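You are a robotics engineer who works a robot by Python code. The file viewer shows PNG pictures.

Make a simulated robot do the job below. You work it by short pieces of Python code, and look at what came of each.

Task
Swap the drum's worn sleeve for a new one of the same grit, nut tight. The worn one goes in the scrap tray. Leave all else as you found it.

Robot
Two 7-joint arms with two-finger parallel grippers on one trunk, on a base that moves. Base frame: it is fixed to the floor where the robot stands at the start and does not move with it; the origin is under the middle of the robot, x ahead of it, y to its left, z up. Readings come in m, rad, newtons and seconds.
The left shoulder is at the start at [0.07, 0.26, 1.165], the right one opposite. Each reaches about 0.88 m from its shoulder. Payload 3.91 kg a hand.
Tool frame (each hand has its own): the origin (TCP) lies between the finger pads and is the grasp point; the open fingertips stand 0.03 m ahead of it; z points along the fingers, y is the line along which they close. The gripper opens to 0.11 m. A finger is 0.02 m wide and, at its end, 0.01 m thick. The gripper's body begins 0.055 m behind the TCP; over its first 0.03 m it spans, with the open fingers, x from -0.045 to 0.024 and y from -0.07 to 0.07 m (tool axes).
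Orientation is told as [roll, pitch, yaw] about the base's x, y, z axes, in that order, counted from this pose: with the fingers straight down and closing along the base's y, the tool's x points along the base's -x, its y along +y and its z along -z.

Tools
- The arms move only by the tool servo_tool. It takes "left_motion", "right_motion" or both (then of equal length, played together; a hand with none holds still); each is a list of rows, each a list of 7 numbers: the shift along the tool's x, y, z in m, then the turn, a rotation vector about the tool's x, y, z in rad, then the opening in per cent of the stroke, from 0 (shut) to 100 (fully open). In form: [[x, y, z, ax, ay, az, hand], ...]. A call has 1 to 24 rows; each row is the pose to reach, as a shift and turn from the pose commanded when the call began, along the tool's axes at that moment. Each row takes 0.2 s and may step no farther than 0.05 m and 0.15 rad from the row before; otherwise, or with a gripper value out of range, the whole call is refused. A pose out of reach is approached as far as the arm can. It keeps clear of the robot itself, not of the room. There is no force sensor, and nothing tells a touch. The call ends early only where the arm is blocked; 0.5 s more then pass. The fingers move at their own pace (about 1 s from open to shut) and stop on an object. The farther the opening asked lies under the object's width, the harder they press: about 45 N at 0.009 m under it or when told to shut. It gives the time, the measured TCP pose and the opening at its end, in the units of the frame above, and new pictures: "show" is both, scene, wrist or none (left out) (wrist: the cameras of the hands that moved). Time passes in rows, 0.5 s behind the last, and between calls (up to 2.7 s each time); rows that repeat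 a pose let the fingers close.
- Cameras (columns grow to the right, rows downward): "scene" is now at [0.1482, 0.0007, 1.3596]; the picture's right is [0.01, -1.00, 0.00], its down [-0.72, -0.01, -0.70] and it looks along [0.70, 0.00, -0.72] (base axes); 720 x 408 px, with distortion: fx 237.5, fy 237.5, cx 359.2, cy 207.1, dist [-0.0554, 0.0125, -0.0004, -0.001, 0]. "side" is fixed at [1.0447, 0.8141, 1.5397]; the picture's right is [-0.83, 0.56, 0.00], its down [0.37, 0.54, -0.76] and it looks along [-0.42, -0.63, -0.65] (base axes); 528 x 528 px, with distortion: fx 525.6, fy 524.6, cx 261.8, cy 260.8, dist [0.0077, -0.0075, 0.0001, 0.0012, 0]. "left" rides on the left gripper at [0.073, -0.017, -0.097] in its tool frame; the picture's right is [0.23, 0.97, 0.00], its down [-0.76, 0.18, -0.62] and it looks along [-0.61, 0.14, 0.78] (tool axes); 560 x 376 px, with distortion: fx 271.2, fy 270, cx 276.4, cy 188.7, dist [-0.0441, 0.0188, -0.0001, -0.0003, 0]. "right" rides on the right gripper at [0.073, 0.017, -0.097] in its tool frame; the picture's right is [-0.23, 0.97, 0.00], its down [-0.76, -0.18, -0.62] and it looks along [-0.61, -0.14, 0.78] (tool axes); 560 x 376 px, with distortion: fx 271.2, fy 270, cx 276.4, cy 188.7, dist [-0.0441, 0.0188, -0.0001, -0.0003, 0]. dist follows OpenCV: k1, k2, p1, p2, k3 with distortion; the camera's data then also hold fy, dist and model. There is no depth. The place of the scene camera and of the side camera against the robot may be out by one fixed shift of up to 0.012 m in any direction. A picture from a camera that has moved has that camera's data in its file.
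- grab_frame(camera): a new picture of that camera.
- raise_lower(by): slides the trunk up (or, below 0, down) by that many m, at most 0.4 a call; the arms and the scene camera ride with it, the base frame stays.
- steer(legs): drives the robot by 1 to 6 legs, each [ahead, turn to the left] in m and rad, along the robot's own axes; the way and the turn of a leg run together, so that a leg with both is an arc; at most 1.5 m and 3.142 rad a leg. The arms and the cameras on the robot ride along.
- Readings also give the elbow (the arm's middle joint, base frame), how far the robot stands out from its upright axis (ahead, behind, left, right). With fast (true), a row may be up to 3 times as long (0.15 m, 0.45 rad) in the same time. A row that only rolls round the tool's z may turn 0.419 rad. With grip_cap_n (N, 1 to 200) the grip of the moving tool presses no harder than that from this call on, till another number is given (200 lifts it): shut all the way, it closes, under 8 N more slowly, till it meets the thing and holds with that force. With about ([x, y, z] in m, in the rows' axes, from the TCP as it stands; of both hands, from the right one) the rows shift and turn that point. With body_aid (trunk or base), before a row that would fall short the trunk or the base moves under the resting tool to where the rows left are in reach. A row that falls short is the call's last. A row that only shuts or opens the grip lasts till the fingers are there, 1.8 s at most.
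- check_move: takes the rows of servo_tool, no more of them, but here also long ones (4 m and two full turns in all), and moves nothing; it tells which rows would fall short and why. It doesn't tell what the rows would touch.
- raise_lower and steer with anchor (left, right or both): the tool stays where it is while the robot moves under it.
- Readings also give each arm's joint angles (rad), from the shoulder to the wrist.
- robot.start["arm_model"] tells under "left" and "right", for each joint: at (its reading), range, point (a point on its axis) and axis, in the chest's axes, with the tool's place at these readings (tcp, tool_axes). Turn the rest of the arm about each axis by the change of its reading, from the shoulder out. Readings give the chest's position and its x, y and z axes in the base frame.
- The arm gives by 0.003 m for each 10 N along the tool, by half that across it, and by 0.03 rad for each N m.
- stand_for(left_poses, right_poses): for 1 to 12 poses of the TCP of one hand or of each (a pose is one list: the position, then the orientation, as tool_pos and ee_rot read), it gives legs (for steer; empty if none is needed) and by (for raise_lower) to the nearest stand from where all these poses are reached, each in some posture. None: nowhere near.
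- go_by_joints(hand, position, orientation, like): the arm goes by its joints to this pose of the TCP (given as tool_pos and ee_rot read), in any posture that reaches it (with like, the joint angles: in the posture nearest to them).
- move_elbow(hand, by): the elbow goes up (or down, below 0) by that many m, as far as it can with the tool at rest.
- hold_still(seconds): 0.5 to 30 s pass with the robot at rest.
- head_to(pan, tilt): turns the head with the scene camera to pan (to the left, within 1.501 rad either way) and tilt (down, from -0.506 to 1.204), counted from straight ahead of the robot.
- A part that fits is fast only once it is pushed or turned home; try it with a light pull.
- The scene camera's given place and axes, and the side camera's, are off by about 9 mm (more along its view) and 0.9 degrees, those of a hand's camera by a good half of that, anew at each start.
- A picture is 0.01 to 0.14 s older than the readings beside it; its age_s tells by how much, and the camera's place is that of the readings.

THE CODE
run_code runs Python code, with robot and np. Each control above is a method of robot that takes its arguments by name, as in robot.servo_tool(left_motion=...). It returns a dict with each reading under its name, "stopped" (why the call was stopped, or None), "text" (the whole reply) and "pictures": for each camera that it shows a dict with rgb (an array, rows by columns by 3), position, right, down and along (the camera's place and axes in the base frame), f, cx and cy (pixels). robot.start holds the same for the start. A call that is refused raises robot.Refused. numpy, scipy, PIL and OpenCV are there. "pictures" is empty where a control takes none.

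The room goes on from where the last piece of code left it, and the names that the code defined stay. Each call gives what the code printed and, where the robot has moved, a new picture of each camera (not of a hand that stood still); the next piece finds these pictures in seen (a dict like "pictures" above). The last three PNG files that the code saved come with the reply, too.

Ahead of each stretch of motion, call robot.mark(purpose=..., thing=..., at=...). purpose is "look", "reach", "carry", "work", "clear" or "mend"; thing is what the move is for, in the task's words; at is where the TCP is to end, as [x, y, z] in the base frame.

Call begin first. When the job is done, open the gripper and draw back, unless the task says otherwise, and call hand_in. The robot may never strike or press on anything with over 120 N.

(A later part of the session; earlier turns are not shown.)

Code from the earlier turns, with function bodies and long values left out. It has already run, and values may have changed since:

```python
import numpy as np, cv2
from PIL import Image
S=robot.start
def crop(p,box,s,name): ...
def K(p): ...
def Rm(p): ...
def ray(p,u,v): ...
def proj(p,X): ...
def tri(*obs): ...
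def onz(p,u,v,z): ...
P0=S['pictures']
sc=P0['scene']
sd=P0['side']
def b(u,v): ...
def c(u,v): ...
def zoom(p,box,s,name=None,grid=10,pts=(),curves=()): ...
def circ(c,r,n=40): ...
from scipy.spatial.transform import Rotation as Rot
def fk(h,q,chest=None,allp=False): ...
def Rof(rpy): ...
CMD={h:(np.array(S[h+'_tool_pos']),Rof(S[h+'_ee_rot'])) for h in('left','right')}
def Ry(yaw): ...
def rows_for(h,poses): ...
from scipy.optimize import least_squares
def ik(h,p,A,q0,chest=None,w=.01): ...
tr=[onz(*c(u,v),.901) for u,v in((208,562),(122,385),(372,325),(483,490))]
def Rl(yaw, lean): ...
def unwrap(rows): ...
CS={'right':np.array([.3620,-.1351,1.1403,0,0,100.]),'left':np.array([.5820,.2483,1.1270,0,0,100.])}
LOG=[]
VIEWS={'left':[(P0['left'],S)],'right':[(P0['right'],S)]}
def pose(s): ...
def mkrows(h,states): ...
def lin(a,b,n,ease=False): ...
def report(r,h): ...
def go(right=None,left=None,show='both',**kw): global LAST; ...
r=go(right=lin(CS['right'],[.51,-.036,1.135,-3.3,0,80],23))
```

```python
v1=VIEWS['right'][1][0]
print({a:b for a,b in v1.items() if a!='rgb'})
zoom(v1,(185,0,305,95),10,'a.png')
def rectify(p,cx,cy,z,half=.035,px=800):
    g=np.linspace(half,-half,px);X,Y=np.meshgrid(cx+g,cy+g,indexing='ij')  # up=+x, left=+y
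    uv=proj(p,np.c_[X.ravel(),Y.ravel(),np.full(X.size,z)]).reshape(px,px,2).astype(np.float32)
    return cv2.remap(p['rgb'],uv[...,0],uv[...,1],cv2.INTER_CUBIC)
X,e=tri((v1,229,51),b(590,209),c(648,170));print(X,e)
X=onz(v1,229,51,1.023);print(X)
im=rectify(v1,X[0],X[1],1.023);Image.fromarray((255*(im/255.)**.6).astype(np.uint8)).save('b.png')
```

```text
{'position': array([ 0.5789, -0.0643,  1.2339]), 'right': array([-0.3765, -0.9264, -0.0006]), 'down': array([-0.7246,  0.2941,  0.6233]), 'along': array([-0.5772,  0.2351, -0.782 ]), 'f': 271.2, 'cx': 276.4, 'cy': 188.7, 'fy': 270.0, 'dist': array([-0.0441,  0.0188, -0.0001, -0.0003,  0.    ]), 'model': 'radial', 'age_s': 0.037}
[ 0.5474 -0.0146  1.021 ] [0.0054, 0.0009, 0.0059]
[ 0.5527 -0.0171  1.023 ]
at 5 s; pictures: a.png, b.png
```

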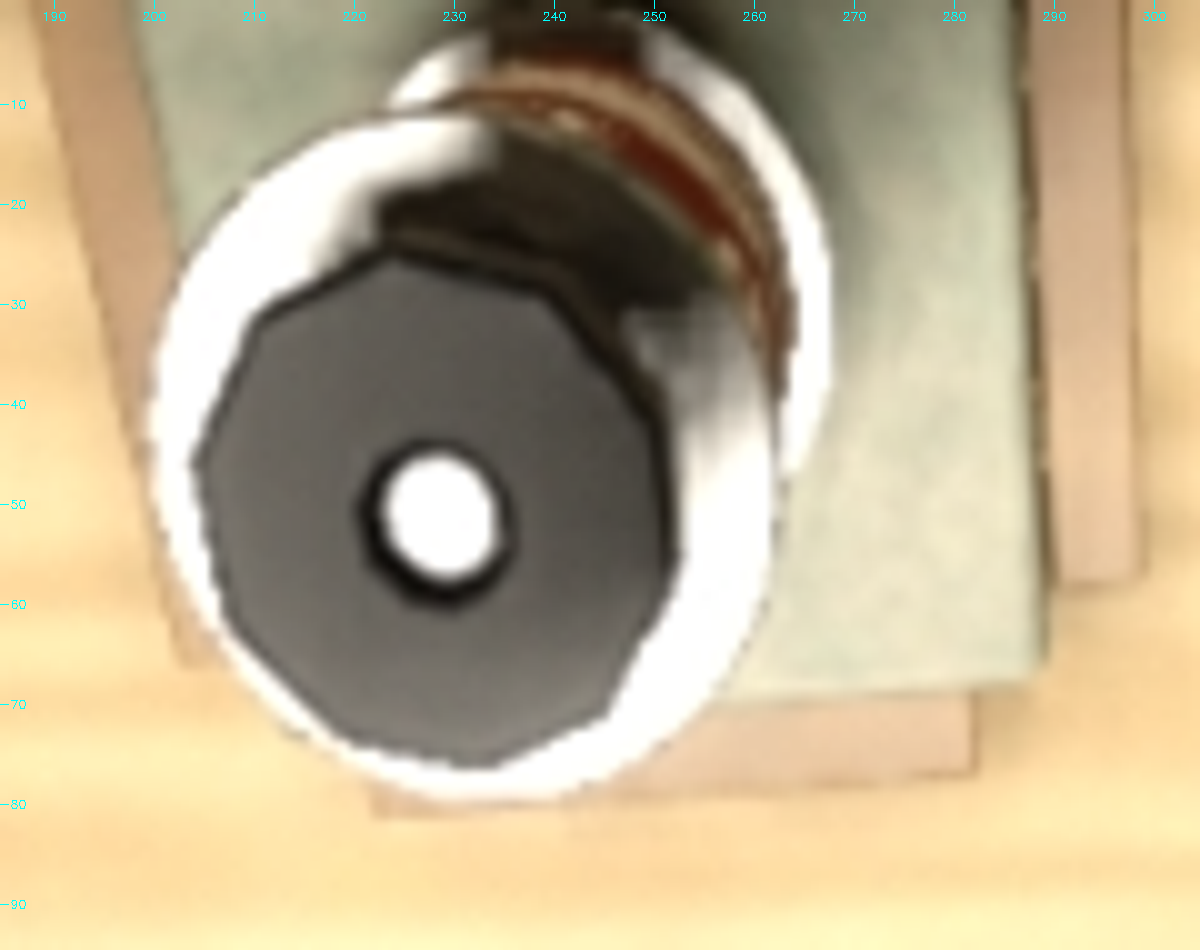

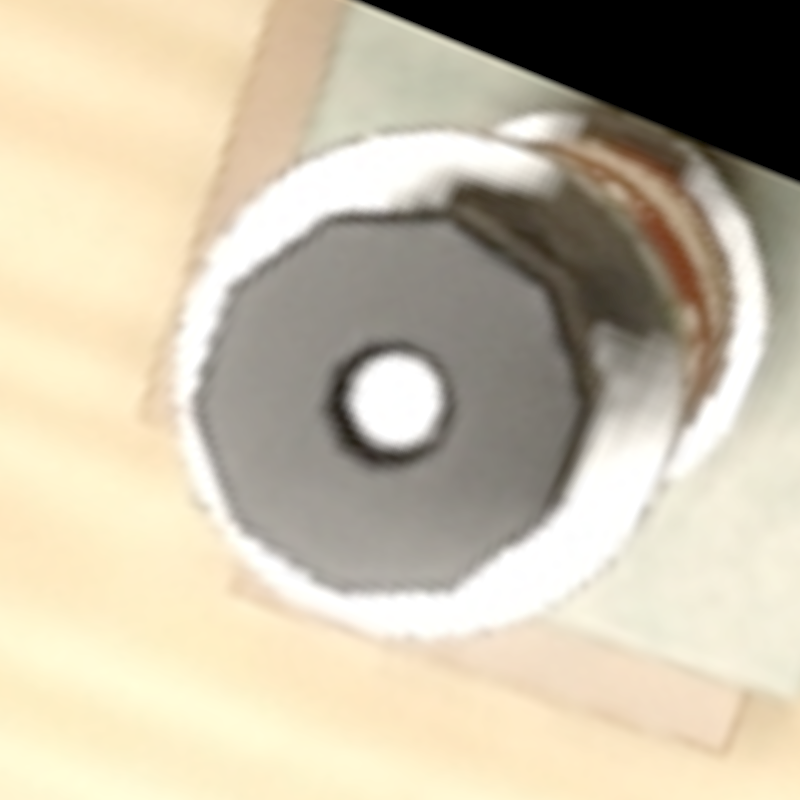

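```python
r=go(right=lin(CS['right'],[.549,-.015,1.085,-5.96,0,52],19))
v2=VIEWS['right'][2][0]
print({a:b for a,b in v2.items() if a!='rgb'})
zoom(v2,(180,40,380,220),6,'a.png')
```

```text
right t 9.8 stopped None cmd [ 0.549 -0.015  1.085 -5.96   0.    52.   ] 
  pos [ 0.5497 -0.0144  1.0856] err mm [0.7 0.6 0.6] rot err [ 0.0016  0.0047 -0.0032] gap 0.0575 
  q [2.171, -0.07, -2.002, 1.311, -1.276, 0.702, 2.604] chest [-0.0006, -0.0002, 1.1632]
{'position': array([ 0.4722, -0.0198,  1.1836]), 'right': array([-0.0901,  0.9959, -0.0004]), 'down': array([0.7805, 0.0709, 0.6211]), 'along': array([ 0.6186,  0.0556, -0.7838]), 'f': 271.2, 'cx': 276.4, 'cy': 188.7, 'fy': 270.0, 'dist': array([-0.0441,  0.0188, -0.0001, -0.0003,  0.    ]), 'model': 'radial', 'age_s': 0.04}
at 10 s; pictures: scene, right, side, a.png
```

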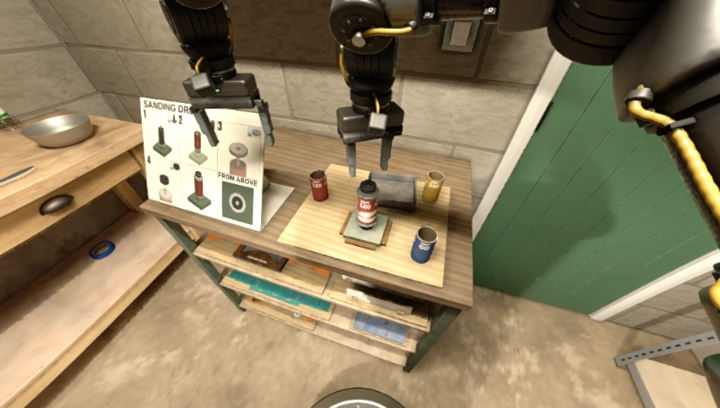

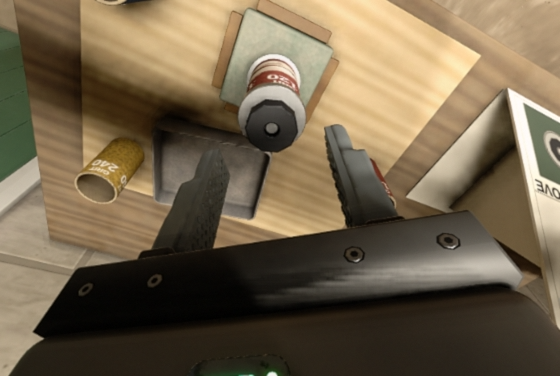

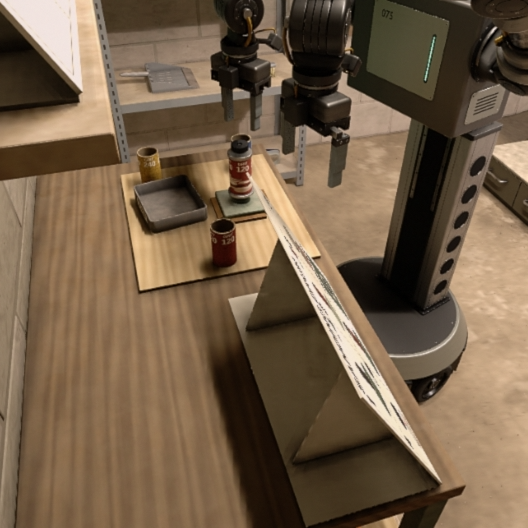

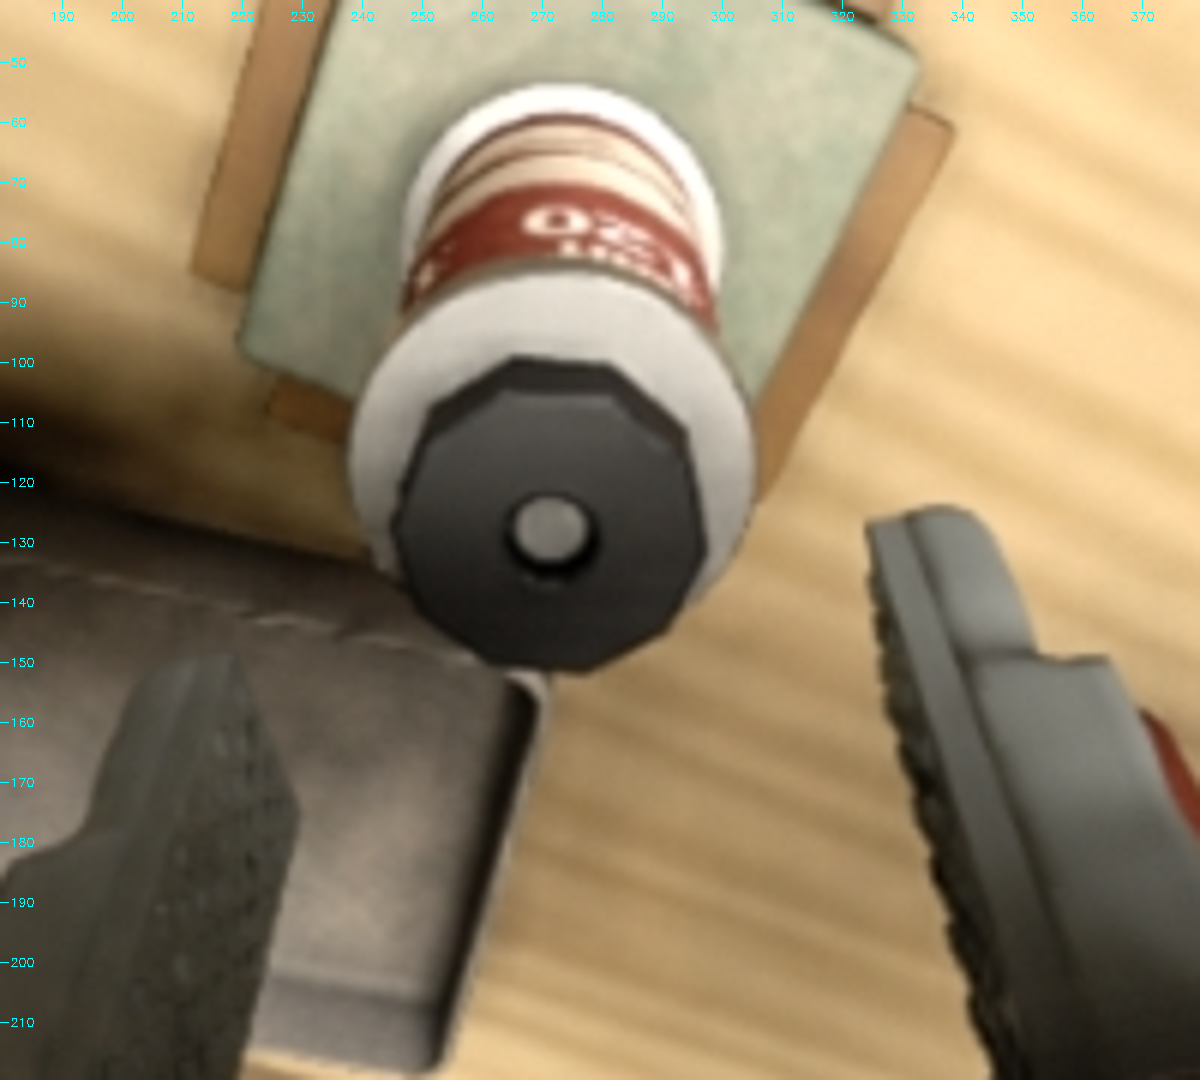

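```python
for h in VIEWS:
  for p,r in VIEWS[h]:
    A=Rof(r[h+'_ee_rot']);t=np.array(r[h+'_tool_pos'])
    print(h,A.T@(p['position']-t),(Rm(p)@A).ravel())
    P,B=fk(h,r[h+'_joint angles'],r['chest position']);print('   fk-read',(P-t)*1000,Rot.from_matrix(B@A.T).as_rotvec())
def gam(p,g=.6): return (255*(p['rgb']/255.)**g).astype(np.uint8)
v0=P0['right']
zoom(gam(v0,.8),(235,70,405,240),7,'a.png')
zoom(gam(v1,.7),(170,0,440,200),5,'b.png')
zoom(gam(v2,.7),(200,0,350,120),8,'c.png')
```

```text
left [ 0.0721 -0.0163 -0.0994] [ 0.227   0.9739  0.0028 -0.7606  0.1791 -0.624  -0.6083  0.1395  0.7814]
   fk-read [-1.4371 -0.4105 -0.8434] [-0.0023 -0.0002 -0.0004]
right [ 0.0741  0.0178 -0.0981] [-0.2248  0.9744 -0.0008 -0.7607 -0.176  -0.6249 -0.609  -0.1399  0.7807]
   fk-read [-1.4244 -0.0264 -1.3369] [ 0.0016 -0.0002  0.0022]
right [ 0.0723  0.0168 -0.0972] [-0.2294  0.9733  0.0018 -0.7619 -0.1784 -0.6227 -0.6057 -0.1442  0.7825]
   fk-read [-0.806   0.1054 -1.5646] [-0.     -0.0021 -0.0015]
right [ 0.0757  0.0195 -0.0976] [-0.2278  0.9737  0.0024 -0.7607 -0.1763 -0.6247 -0.6078 -0.1442  0.7809]
   fk-read [-1.997   0.2106 -2.1841] [-0.001  -0.0004 -0.0002]
at 10 s; pictures: a.png, b.png, c.png
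```

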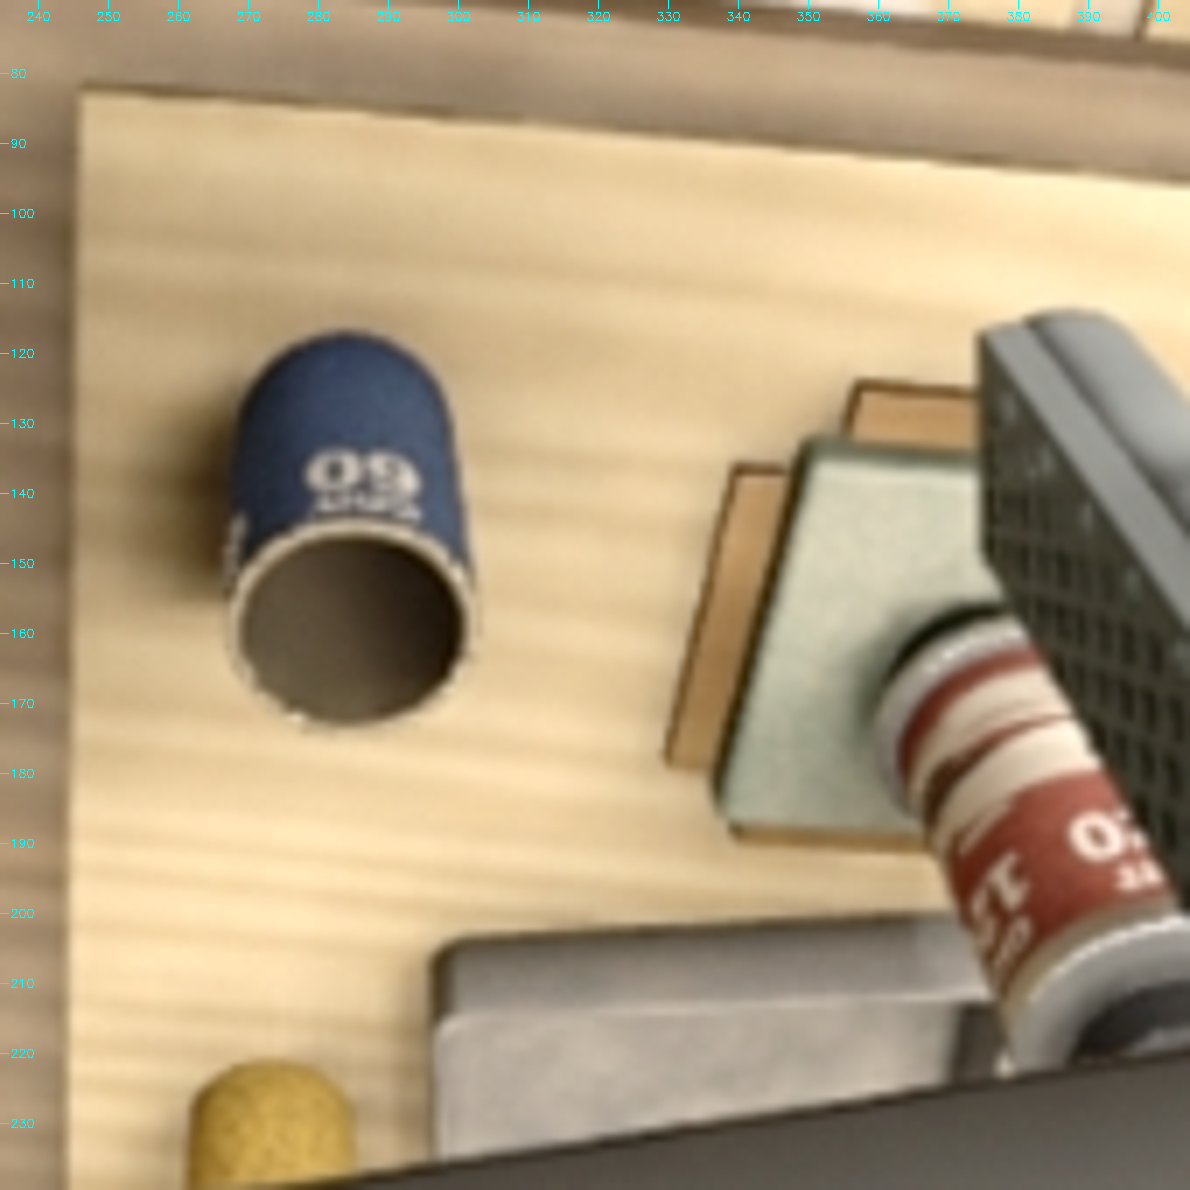

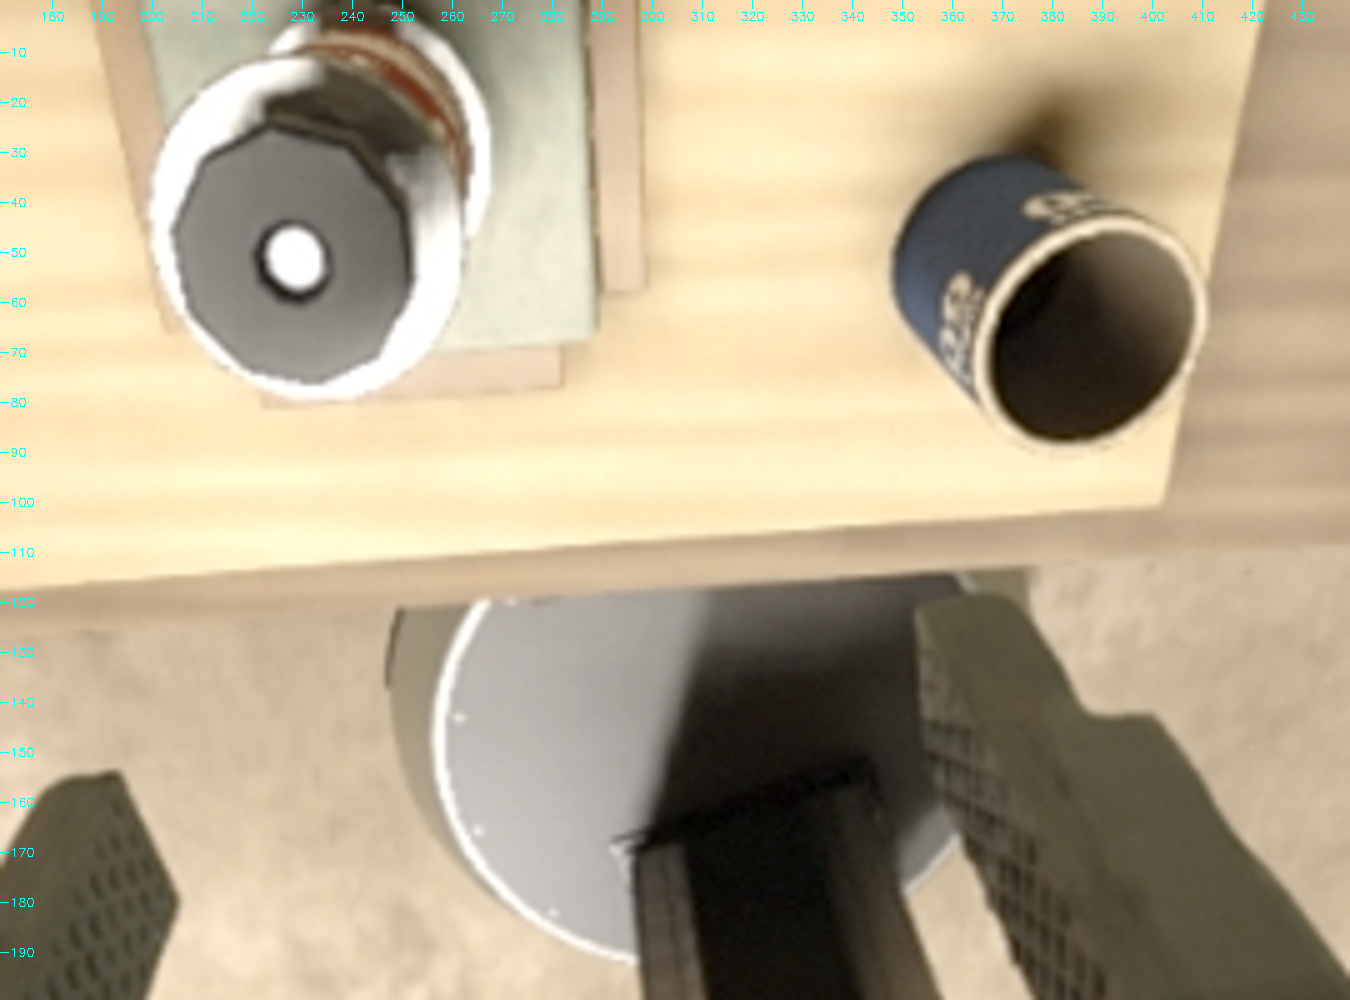

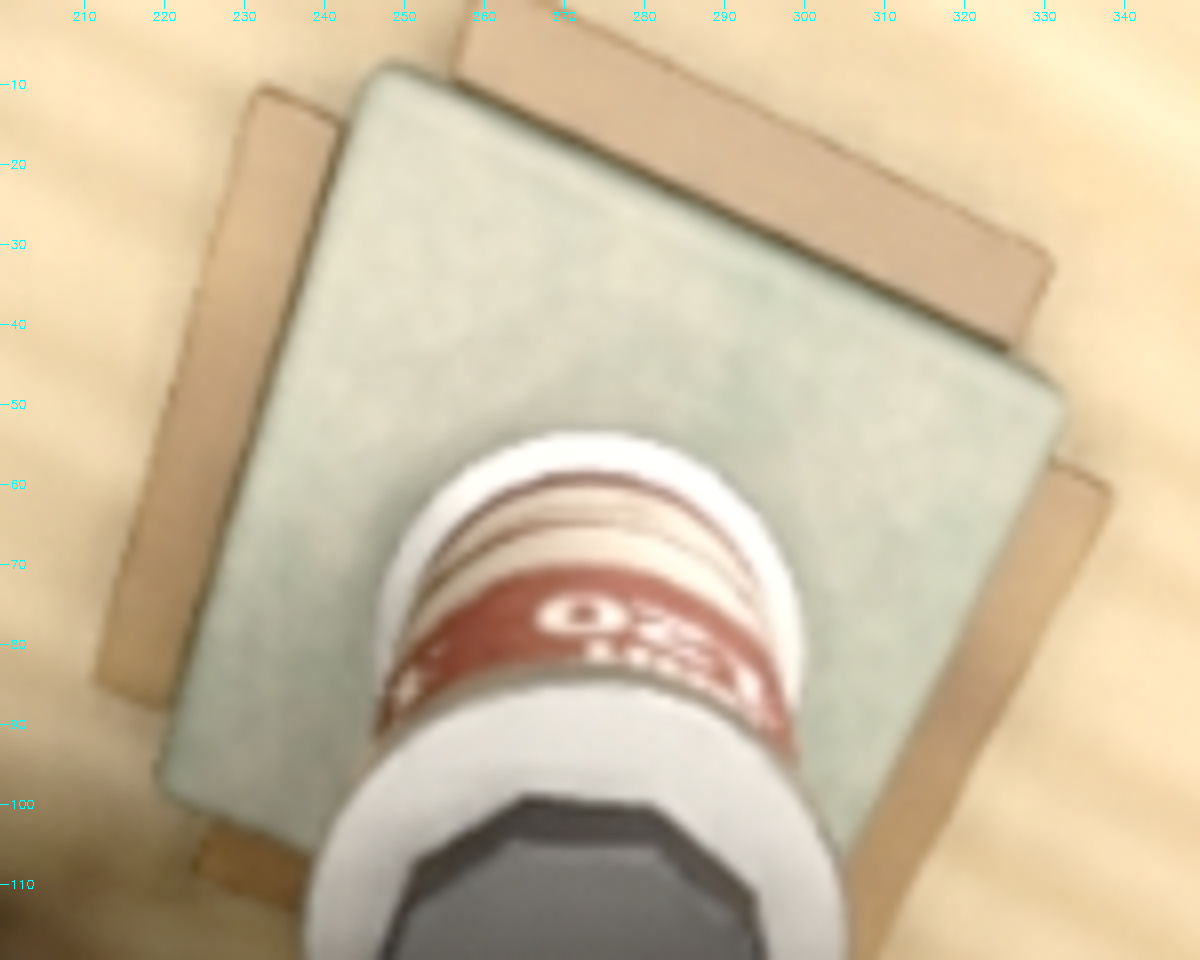

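```python
for h in VIEWS:
  for p,r in VIEWS[h]:
    P,B=fk(h,r[h+'_joint angles'],r['chest position']);print(h,B.T@(p['position']-P),(Rm(p)@B).ravel())
g=robot.grab_frame(camera='right');print(g['text']);print({a:b for a,b in g['pictures']['right'].items() if a!='rgb'})
print({a:b for a,b in seen['right'].items() if a!='rgb'})
print({a:b for a,b in seen['scene'].items() if a!='rgb'})
def patches(items,name,s=10,w=14):
    ims=[]
    for p,u,v in items:
        u=int(u);v=int(v);rgb=np.pad(gam(p,.7),((0,40),(0,40),(0,0)))
        ims.append(zoom(rgb,(u-w,v-w,u+w,v+w),s,grid=5))
    while len(ims)%4:ims.append(ims[0]*0)
    Image.fromarray(np.vstack([np.hstack(ims[i:i+4]) for i in range(0,len(ims),4)])).save(name)
patches([(v0,527,108),(v0,246,83),(v1,120,122),(v1,402,101),(v2,481,56),(v2,406,199),(v2,509,90),(v0,197,62),
         (v0,177,160),(v0,187,185),(v2,217,150),(v2,228,175),(v2,324,127),(v1,353,121),(v1,193,154),(v1,205,180)],'a.png')
zoom(gam(v2,.7),(60,110,280,230),6,'b.png')
```

```text
left [ 0.0706 -0.0161 -0.1002] [ 0.2274  0.9738  0.0005 -0.7607  0.178  -0.6243 -0.6081  0.1416  0.7813]
right [ 0.0726  0.0182 -0.0994] [-0.2269  0.9739  0.0008 -0.7604 -0.1767 -0.625  -0.6086 -0.1425  0.7806]
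right [ 0.0734  0.0167 -0.0986] [-0.2279  0.9737  0.001  -0.7608 -0.1775 -0.6243 -0.6076 -0.1431  0.7812]
right [ 0.0738  0.0186 -0.0999] [-0.2275  0.9737  0.0013 -0.7608 -0.1769 -0.6245 -0.6078 -0.1432  0.7811]
taken
{'position': array([ 0.4722, -0.0198,  1.1836]), 'right': array([-0.0901,  0.9959, -0.0004]), 'down': array([0.7805, 0.0709, 0.6211]), 'along': array([ 0.6186,  0.0556, -0.7838]), 'f': 271.2, 'cx': 276.4, 'cy': 188.7, 'fy': 270.0, 'dist': array([-0.0441,  0.0188, -0.0001, -0.0003,  0.    ]), 'model': 'radial', 'age_s': 0.04}
{'position': array([ 0.4722, -0.0198,  1.1836]), 'right': array([-0.0901,  0.9959, -0.0004]), 'down': array([0.7805, 0.0709, 0.6211]), 'along': array([ 0.6186,  0.0556, -0.7838]), 'f': 271.2, 'cx': 276.4, 'cy': 188.7, 'fy': 270.0, 'dist': array([-0.0441,  0.0188, -0.0001, -0.0003,  0.    ]), 'model': 'radial', 'age_s': 0.04}
{'position': array([0.1481, 0.0008, 1.3594]), 'right': array([ 0.0071, -1.    ,  0.0001]), 'down': array([-0.7163, -0.0051, -0.6977]), 'along': array([ 0.6977,  0.0049, -0.7163]), 'f': 237.5, 'cx': 359.2, 'cy': 207.1, 'fy': 237.5, 'dist': array([-0.0554,  0.0125, -0.0004, -0.001 ,  0.    ]), 'model': 'radial', 'age_s': 0.023}
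at 10 s; pictures: a.png, b.png
```

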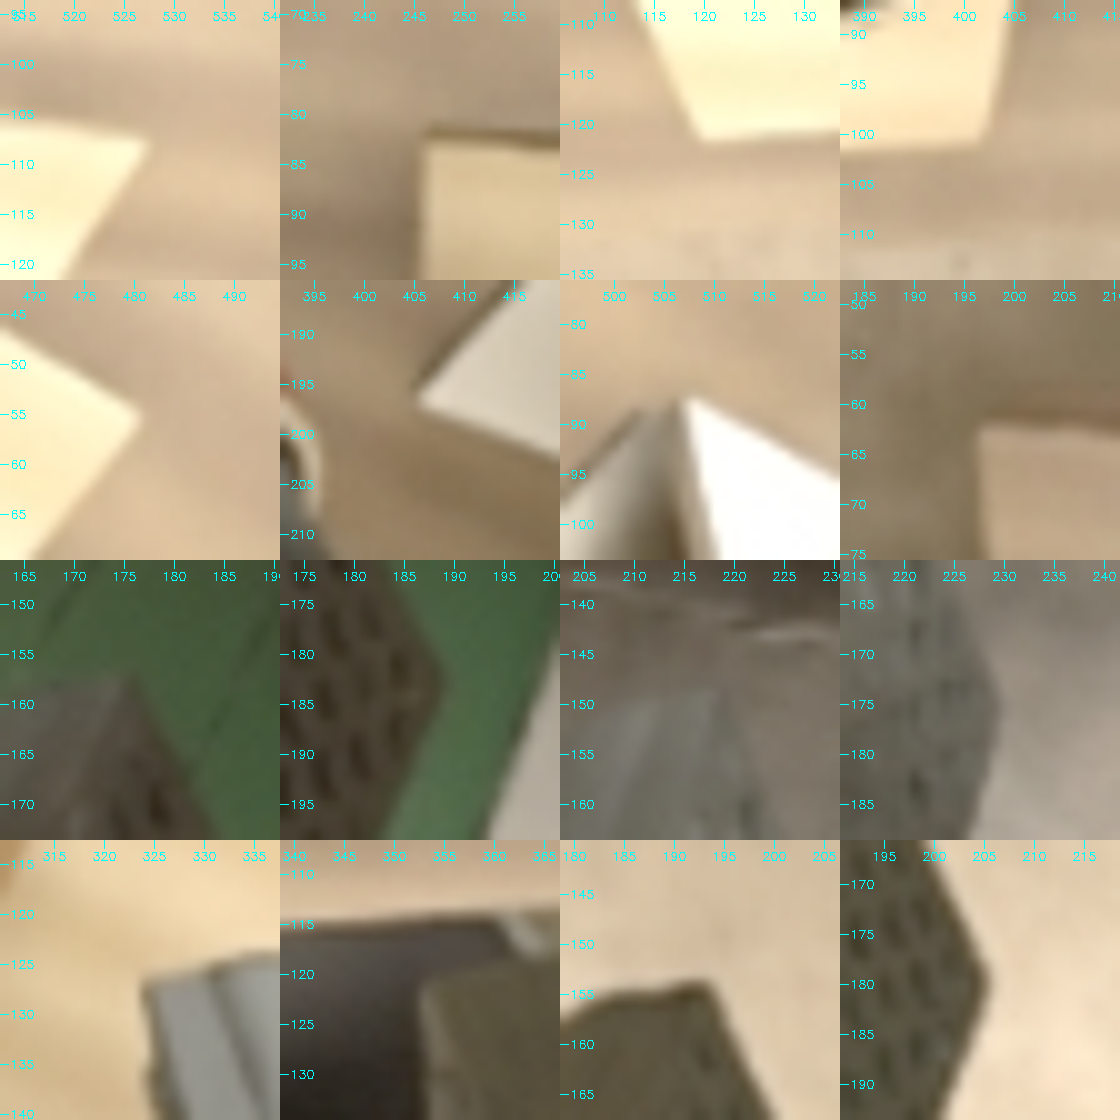

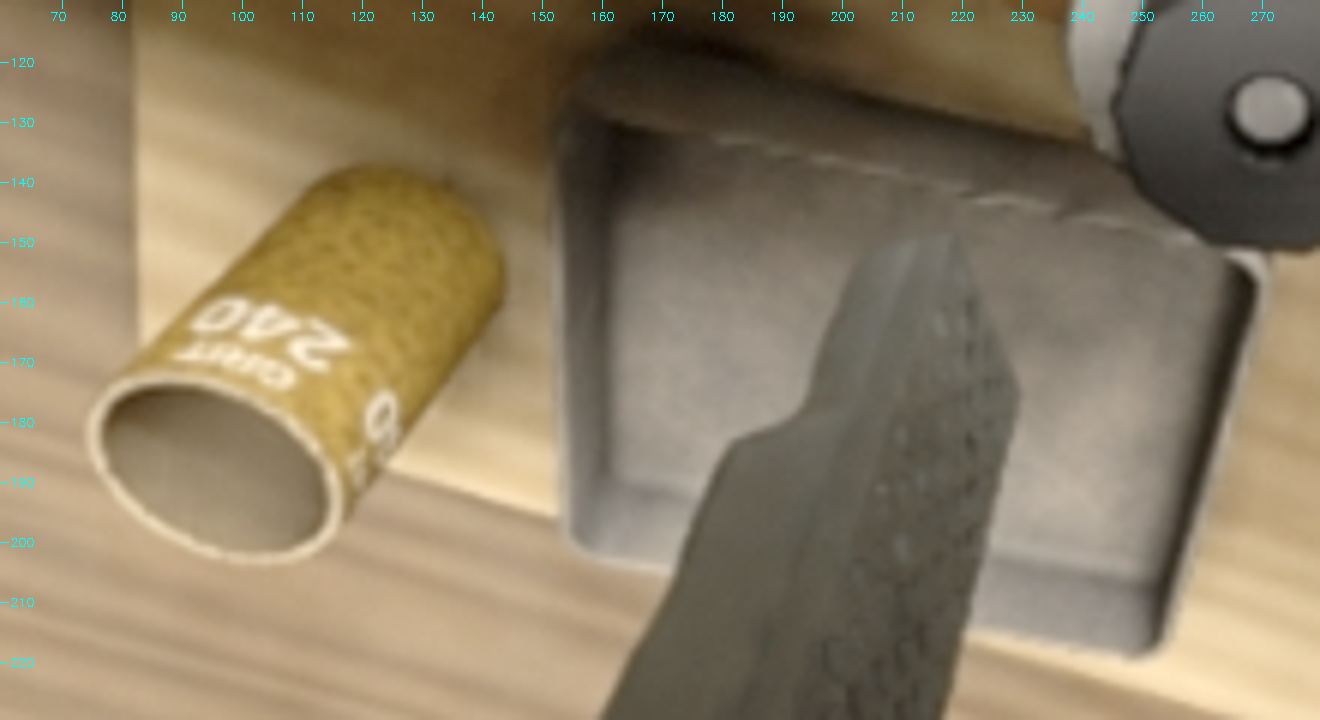

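```python
def zz(box,s): return lambda X,Y:(box[0]+(X+.5)/s-.5,box[1]+(Y+.5)/s-.5)
z1=zz((185,0),10);z2=zz((180,40),6)
CAMS={'v0':('right',v0),'v1':('right',v1),'v2':('right',v2),'sc':('scene',sc),'sd':('side',sd)}
B_=lambda u,v:b(u,v)[1:];C_=lambda u,v:c(u,v)[1:]
OBS={'bNL':dict(v0=(527.6,107.8),v1=(119.6,121.7),v2=(480.9,55.2),sc=B_(45,545),sd=C_(1052,731)),
'bNR':dict(v0=(246,83),v1=(402,100.9),sc=B_(1034,820),sd=C_(765,220)),
'bFL':dict(sc=B_(365,84),sd=C_(148,903)),'bFR':dict(sc=B_(1082,228),sd=C_(55,325)),
'stud':dict(v1=(228.6,51.0),v2=(271.3,127.7)),
'cNl':dict(v1=(222,80.8),v2=(331,32.5)),'cNr':dict(v1=(281.7,76.9),v0=(357,124.8)),
'cRn':dict(v0=(339.7,137),v1=(298.7,57.6),v2=(232,10.8)),'cRf':dict(v0=(330.2,179),v2=(211.3,85),sc=(392.3,221.5)),
'cLn':dict(v1=(202.5,65.8),v2=(338.3,61),sc=(338.8,232.7)),
'blue':dict(v0=(284.8,159.3),v1=(388.2,67.2),sc=B_(942,507),sd=C_(655,143)),
'yel':dict(v2=(96,187.5),sd=C_(188,207)),'red':dict(sc=B_(288,149),sd=C_(565,577)),
'foot':dict(v2=(405.3,196.8),sd=(228,298),sc=(294,188))}
NUT={'v1':[z1(*q) for q in[(395,255),(255,325),(197,465),(232,625),(345,743),(487,768),(607,715),(665,570),(650,420),(545,293)]],
     'v2':[z2(*q) for q in[(512,390),(614,395),(688,455),(708,548),(672,628),(583,674),(483,665),(410,612),(392,523),(430,437)]]}
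FING={'right':[(.1099,1,1,374.5,117.2),(.1099,1,-1,374.8,148.5),(.1099,-1,1,175.3,157.2),(.1099,-1,-1,189.2,182.5),(.0882,1,1,352.7,121.2),(.0882,-1,1,193.3,153.8),(.0882,-1,-1,205.6,179.7),(.0575,1,1,323.8,127),(.0575,-1,1,218.3,148.5),(.0575,-1,-1,229.7,175)]}
def orth(M):
    U,_,Vt=np.linalg.svd(M);return U@Vt
NOM={'right':dict(v0,position=np.array([.0733,.0172,-.0973])),'left':dict(v0,position=np.array([.0733,-.0172,-.0973]))}
for h,sg in(('right',1),('left',-1)):
    M=orth(np.array([[-.2275*sg,.9738,.001],[-.7607,-.1773*sg,-.6245],[-.608,-.1428*sg,.781]]));NOM[h].update(right=M[0],down=M[1],along=M[2])
def adj(p,d,e=None):
    M=orth(Rm(p));q=dict(p);q['position']=np.array(p['position'])+M.T@d[:3];M=Rot.from_rotvec(d[3:]).as_matrix()@M
    if e is not None:q['position']=q['position']+e[:3];M=M@Rot.from_rotvec(e[3:]).as_matrix()
    q.update(right=M[0],down=M[1],along=M[2]);return q
def bundle(verbose=True):
    global MOUNT,PT,CAL,NUTP
    mounts=sorted({m for m,_ in CAMS.values()});hv=[k for k,(m,_) in CAMS.items() if m in('left','right')];names=list(OBS)
    x0=np.r_[np.zeros(6*len(mounts)+6*len(hv)),np.concatenate([tri(*[(CAMS[k][1],*uv) for k,uv in OBS[n].items()])[0] for n in names]),[.55,-.015,1.02,.017,0],[.01,.03,0]]
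    def un(x):
        M={m:x[6*i:6*i+6] for i,m in enumerate(mounts)};o=6*len(mounts)
        E={k:x[o+6*i:o+6*i+6] for i,k in enumerate(hv)};o+=6*len(hv)
        P={n:x[o+3*i:o+3*i+3] for i,n in enumerate(names)}
        return M,E,P,x[-8:-3],x[-3:],{k:adj(p,M[m],E.get(k)) for k,(m,p) in CAMS.items()}
    def f(x,pr=False):
        M,E,P,N,F,C=un(x);res=[]
        for n in names:
            for k,uv in OBS[n].items():
                e=proj(C[k],P[n])[0]-uv;res+=list(e/.5)
                if pr and np.abs(e).max()>.7:print(n,k,e)
        t=N[4]+np.pi/10+np.arange(10)*np.pi/5;W=N[:3]+N[3]*np.c_[np.cos(t),np.sin(t),0*t]
        for k,L in NUT.items():
            U=proj(C[k],W);L=np.array(L);U0=U-U.mean(0)+L.mean(0)
            for q in L:res+=list((U[np.argmin(np.linalg.norm(U0-q,axis=1))]-q)/.7)
        res+=list((P['stud'][:2]-N[:2])/.0002)
        for h in FING:
            cam=adj(NOM[h],M[h])
            for g,sy,sx,u,v in FING[h]:
                e=proj(cam,[sx*F[0],sy*(g/2+F[2]),F[1]])[0]-[u,v];res+=list(e/.6)
                if pr:print(h,g,sy,sx,e)
        res+=list((F-[.01,.03,0])/[.001,.0005,.0005])
        for m in mounts:res+=list(M[m]/(np.r_[[.004]*3,[.007]*3] if m in('left','right') else np.r_[[.009]*3,[.012]*3]))
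        for k in hv:res+=list(E[k]/np.r_[[.0006]*3,[.001]*3])
        for g in(['bNL','bNR','bFL','bFR'],['cNl','cNr','cRn','cRf','cLn'],['blue','yel','red']):
            zs=np.array([P[n][2] for n in g]);res+=list((zs-zs.mean())/.0004)
        return np.array(res)
    s=least_squares(f,x0,x_scale=1e-3,loss='soft_l1',f_scale=2)
    MOUNT,E,PT,NUTP,F,CAL=un(s.x)
    if verbose:
        f(s.x,True);print('cost',s.cost,len(s.fun));print(MOUNT);print({k:e*1000 for k,e in E.items()});print(PT);print('nut',NUTP,'finger',F)
        print('sd',np.sqrt(np.diag(np.linalg.inv(s.jac.T@s.jac)))[-8:])
bundle()
```

```text
red sc [0.0951 0.7008]
right 0.1099 1 1 [-0.0174 -0.1444]
right 0.1099 1 -1 [-0.1192 -0.3355]
right 0.1099 -1 1 [0.0954 0.0862]
right 0.1099 -1 -1 [-0.3023  0.3918]
right 0.0882 1 1 [0.4739 0.0562]
right 0.0882 -1 1 [-0.172  -0.1894]
right 0.0882 -1 -1 [-0.0155  0.0379]
right 0.0575 1 1 [-0.206   0.1229]
right 0.0575 -1 1 [ 0.651  -0.2128]
right 0.0575 -1 -1 [0.1279 0.167 ]
cost 30.97881320386486 191
{'right': array([ 0.001 ,  0.001 , -0.0042, -0.0098, -0.0044,  0.0066]), 'scene': array([-0.0001,  0.0035,  0.0032, -0.0033,  0.0001,  0.0029]), 'side': array([-0.0017,  0.0014,  0.0037,  0.0065,  0.0074,  0.0085])}
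{'v0': array([-0.2254,  0.0128, -0.1474,  0.1444, -0.4274,  0.1383]), 'v1': array([-0.0274,  0.4094,  0.1103,  0.0326,  0.0304, -0.0075]), 'v2': array([ 0.2538, -0.412 ,  0.0721, -0.0214,  0.2802, -0.0146])}
{'bNL': array([0.5116, 0.2162, 0.8589]), 'bNR': array([ 0.3883, -0.1815,  0.8591]), 'bFL': array([0.8515, 0.1101, 0.8589]), 'bFR': array([ 0.7273, -0.2865,  0.8588]), 'stud': array([ 0.5537, -0.0151,  1.0098]), 'cNl': array([0.5071, 0.0418, 0.8648]), 'cNr': array([ 0.4826, -0.0346,  0.8648]), 'cRn': array([ 0.4974, -0.0623,  0.8649]), 'cRf': array([ 0.5743, -0.0858,  0.8649]), 'cLn': array([0.5339, 0.0561, 0.8648]), 'blue': array([ 0.4718, -0.1462,  0.9425]), 'yel': array([ 0.6791, -0.2095,  0.9426]), 'red': array([0.6765, 0.1216, 0.9428]), 'foot': array([0.7236, 0.2137, 0.8544])}
nut [ 0.5536 -0.0151  1.0122  0.0184  0.017 ] finger [0.0093 0.03   0.0001]
sd [0.0005 0.0005 0.0012 0.0002 0.0072 0.0001 0.0005 0.0003]
at 10 s; pictures: none, as the robot has not moved
```

```python
D=NUTP[:2].copy()
t=NUTP[4]+np.pi/10+np.arange(10)*np.pi/5
low=[z2(*q) for q in[(513,355),(610,364),(685,428),(430,408)]]
def f(x):
    W=np.c_[D[0]+NUTP[3]*np.cos(t),D[1]+NUTP[3]*np.sin(t),0*t+x[0]];U=proj(CAL['v2'],W)
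    return np.concatenate([U[np.argmin(np.linalg.norm(U-q,axis=1))]-q for q in low])
s=least_squares(f,[1.0],x_scale=1e-3);print('nut bottom',s.x,s.fun)
def fitcirc(obs,c0,r0,fix=None):
    # obs: list of (cam, pixel list); fit horizontal circle. fix: dict index->value of (x,y,z,r)
    fix=fix or {};x0=np.r_[c0,r0];free=[i for i in range(4) if i not in fix]
    def full(x):
        y=x0.copy();y[free]=x
        for i in fix:y[i]=fix[i]
        return y
    def f(x):
        y=full(x);return np.array([(np.linalg.norm(onz(p,u,v,y[2])[:2]-y[:2])-y[3])*1000 for p,L in obs for u,v in L])
    s=least_squares(f,x0[free],x_scale=1e-3);return full(s.x),s.fun.round(2)
w2=[z2(*q) for q in[(349,470),(365,385),(420,315),(490,280),(565,270),(650,290),(720,355),(755,460),(745,530),(710,590),(370,560)]]
w1=[z1(*q) for q in[(149,410),(175,270),(260,170),(400,115),(775,480),(750,620),(650,745),(500,800),(330,755),(200,600)]]
print('washer',fitcirc([(CAL['v2'],w2),(CAL['v1'],w1)],[*D,1.0],.025))
fl2=[z2(*q) for q in[(402,235),(420,165),(480,105),(560,84),(650,108),(705,170),(721,245)]]
print('flange',fitcirc([(CAL['v2'],fl2)],[*D,.91],.027,{0:D[0],1:D[1]}))
sl=[z2(*q) for q in[(430,205),(480,140),(565,113),(640,138),(690,200)]]
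print('sleeve bottom',fitcirc([(CAL['v2'],sl)],[*D,.91],.023,{0:D[0],1:D[1]}))
zb=zz((170,0),5);za=zz((235,70),7)
print('blue inner',fitcirc([(CAL['v1'],[zb(*q) for q in[(990,355),(1020,280),(1110,233),(1175,255),(1195,310),(1165,395),(1070,443),(1010,420)]]),(CAL['v0'],[za(*q) for q in[(238,630),(270,560),(355,535),(435,560),(467,630),(425,700),(340,724),(265,695)]])],PT['blue'],.02))
cs=[circ([*D,1.0122],.0184),circ([*D,.999],.0245),circ([*D,.993],.0245),circ([*D,.909],.0225)]
zoom(gam(sd,.8),(215,130,265,210),14,'a.png',curves=[proj(CAL['sd'],x) for x in cs])
zoom(gam(sc,.8),(345,172,390,235),16,'b.png',curves=[proj(CAL['sc'],x) for x in cs])
zoom(gam(v2,.8),(225,45,320,160),10,'c.png',curves=[proj(CAL['v2'],x) for x in cs])
```

```text
nut bottom [1.0025] [-0.1777  0.3493  0.0786  0.1603 -0.3428 -0.243   0.0506 -0.2027]
washer (array([ 0.5539, -0.015 ,  0.9946,  0.0256]), array([-0.17, -0.05,  0.03, -0.05,  0.18,  0.56, -0.01, -0.25, -0.05,
        0.15,  0.69, -0.14,  0.39,  0.  , -0.26, -0.37, -0.24, -0.26,
        0.22,  0.32, -0.71]))
flange (array([ 0.5536, -0.0151,  0.9008,  0.0275]), array([-0.35, -0.03, -0.25, -0.31,  0.36,  0.48,  0.11]))
sleeve bottom (array([ 0.5536, -0.0151,  0.9049,  0.0236]), array([-0.2 , -0.28,  0.02,  0.18,  0.29]))
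blue inner (array([ 0.4716, -0.1459,  0.9432,  0.021 ]), array([-0.13,  0.09, -0.31,  0.04, -0.24, -0.  , -0.24,  0.1 ,  0.04,
        0.43, -0.56,  0.28,  0.37, -0.16, -0.13,  0.43]))
at 10 s; pictures: a.png, b.png, c.png
```

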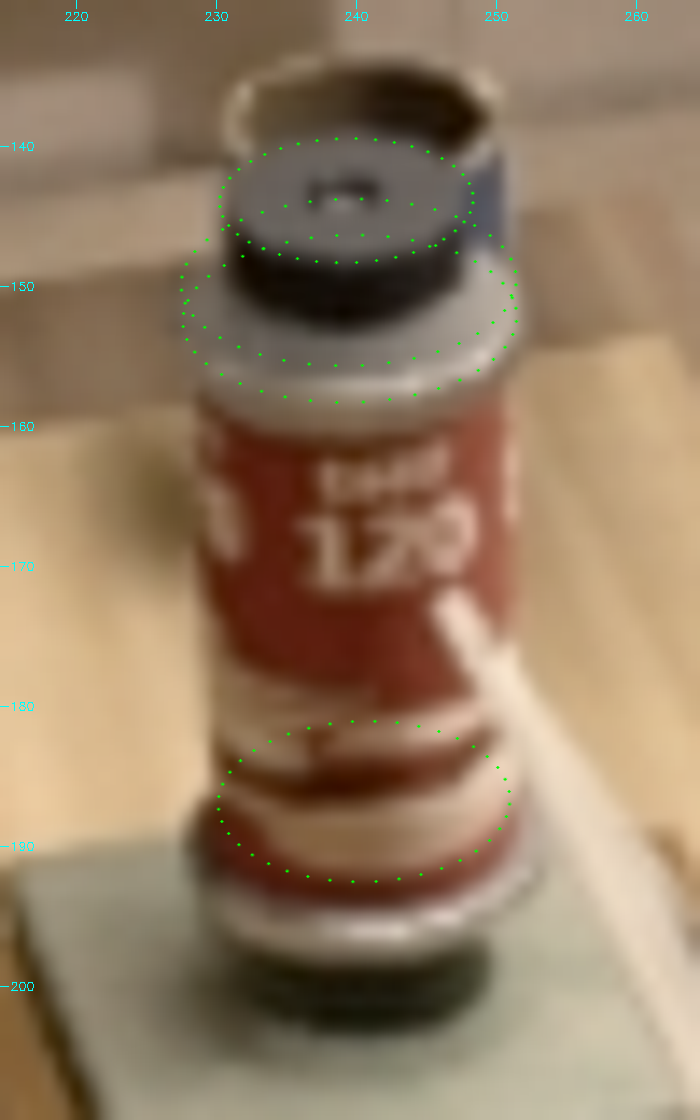

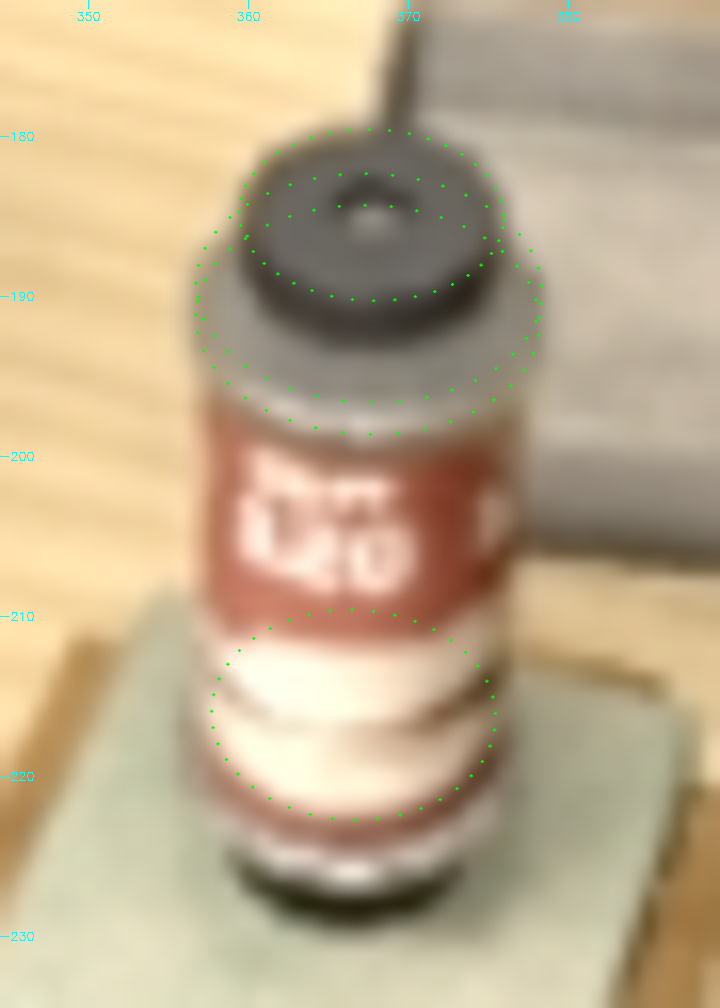

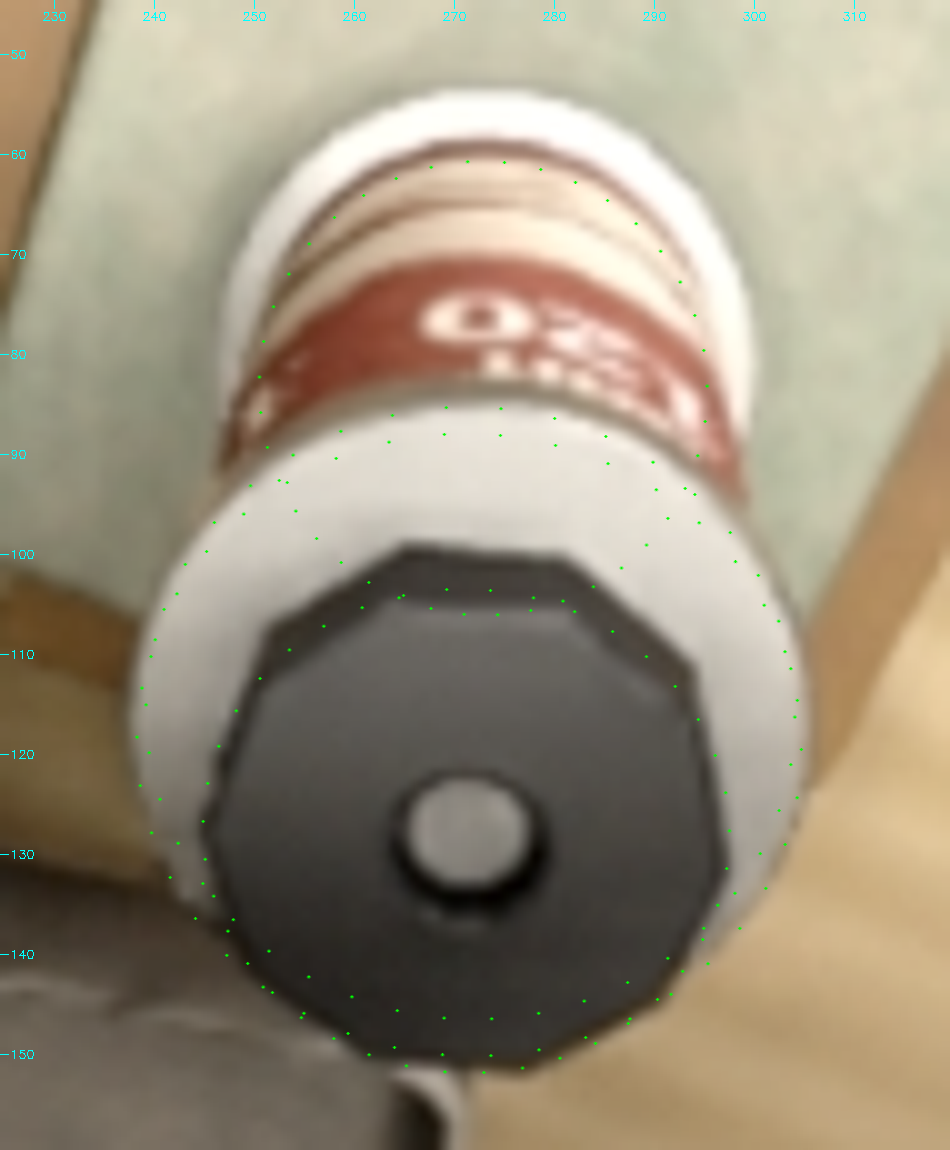

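```python
def tcp_from_cam(h,p):
    A=orth(Rm(p)).T@Rm(NOM[h]);return np.array(p['position'])-A@NOM[h]['position'],A
def cal(h,p): return adj(p,MOUNT[h])
for k in('v0','v1','v2'):print(tcp_from_cam('right',CAMS[k][1])[0])
robot.mark(purpose='reach',thing='nut',at=[.555,-.016,1.03])
a=CS['right'].copy();e=np.array([.5550,-.0163,1.0297,-5.952,0,42])
L=lin(a,e,5,True)
for i,s in enumerate(L): s[:2]=a[:2]+(e[:2]-a[:2])*min(1,(i+1)/3)
r=go(right=L)
v3=VIEWS['right'][-1][0];print(tcp_from_cam('right',v3)[0],fk('right',r['right_joint angles'],r['chest position'])[0])
W=np.c_[D[0]+NUTP[3]*np.cos(t),D[1]+NUTP[3]*np.sin(t),0*t+NUTP[2]]
zoom(gam(v3,.7),(200,90,350,220),8,'a.png',pts=proj(cal('right',v3),np.vstack([W,PT['stud']])))
```

```text
[ 0.3621 -0.134   1.1418]
[ 0.5093 -0.036   1.1365]
[ 0.5468 -0.0131  1.086 ]
right t 11.5 stopped None cmd [ 0.555  -0.0163  1.0297 -5.952   0.     42.    ] 
  pos [ 0.5547 -0.0163  1.0299] err mm [-0.3  0.   0.2] rot err [-0.0016 -0.0016 -0.0002] gap 0.0468 
  q [2.077, -0.056, -2.026, 1.361, -1.204, 0.593, 2.651] chest [-0.0007, 0.0003, 1.1663]
[ 0.5544 -0.0149  1.0316] [ 0.5535 -0.0161  1.0305]
at 12 s; pictures: scene, right, side, a.png
```

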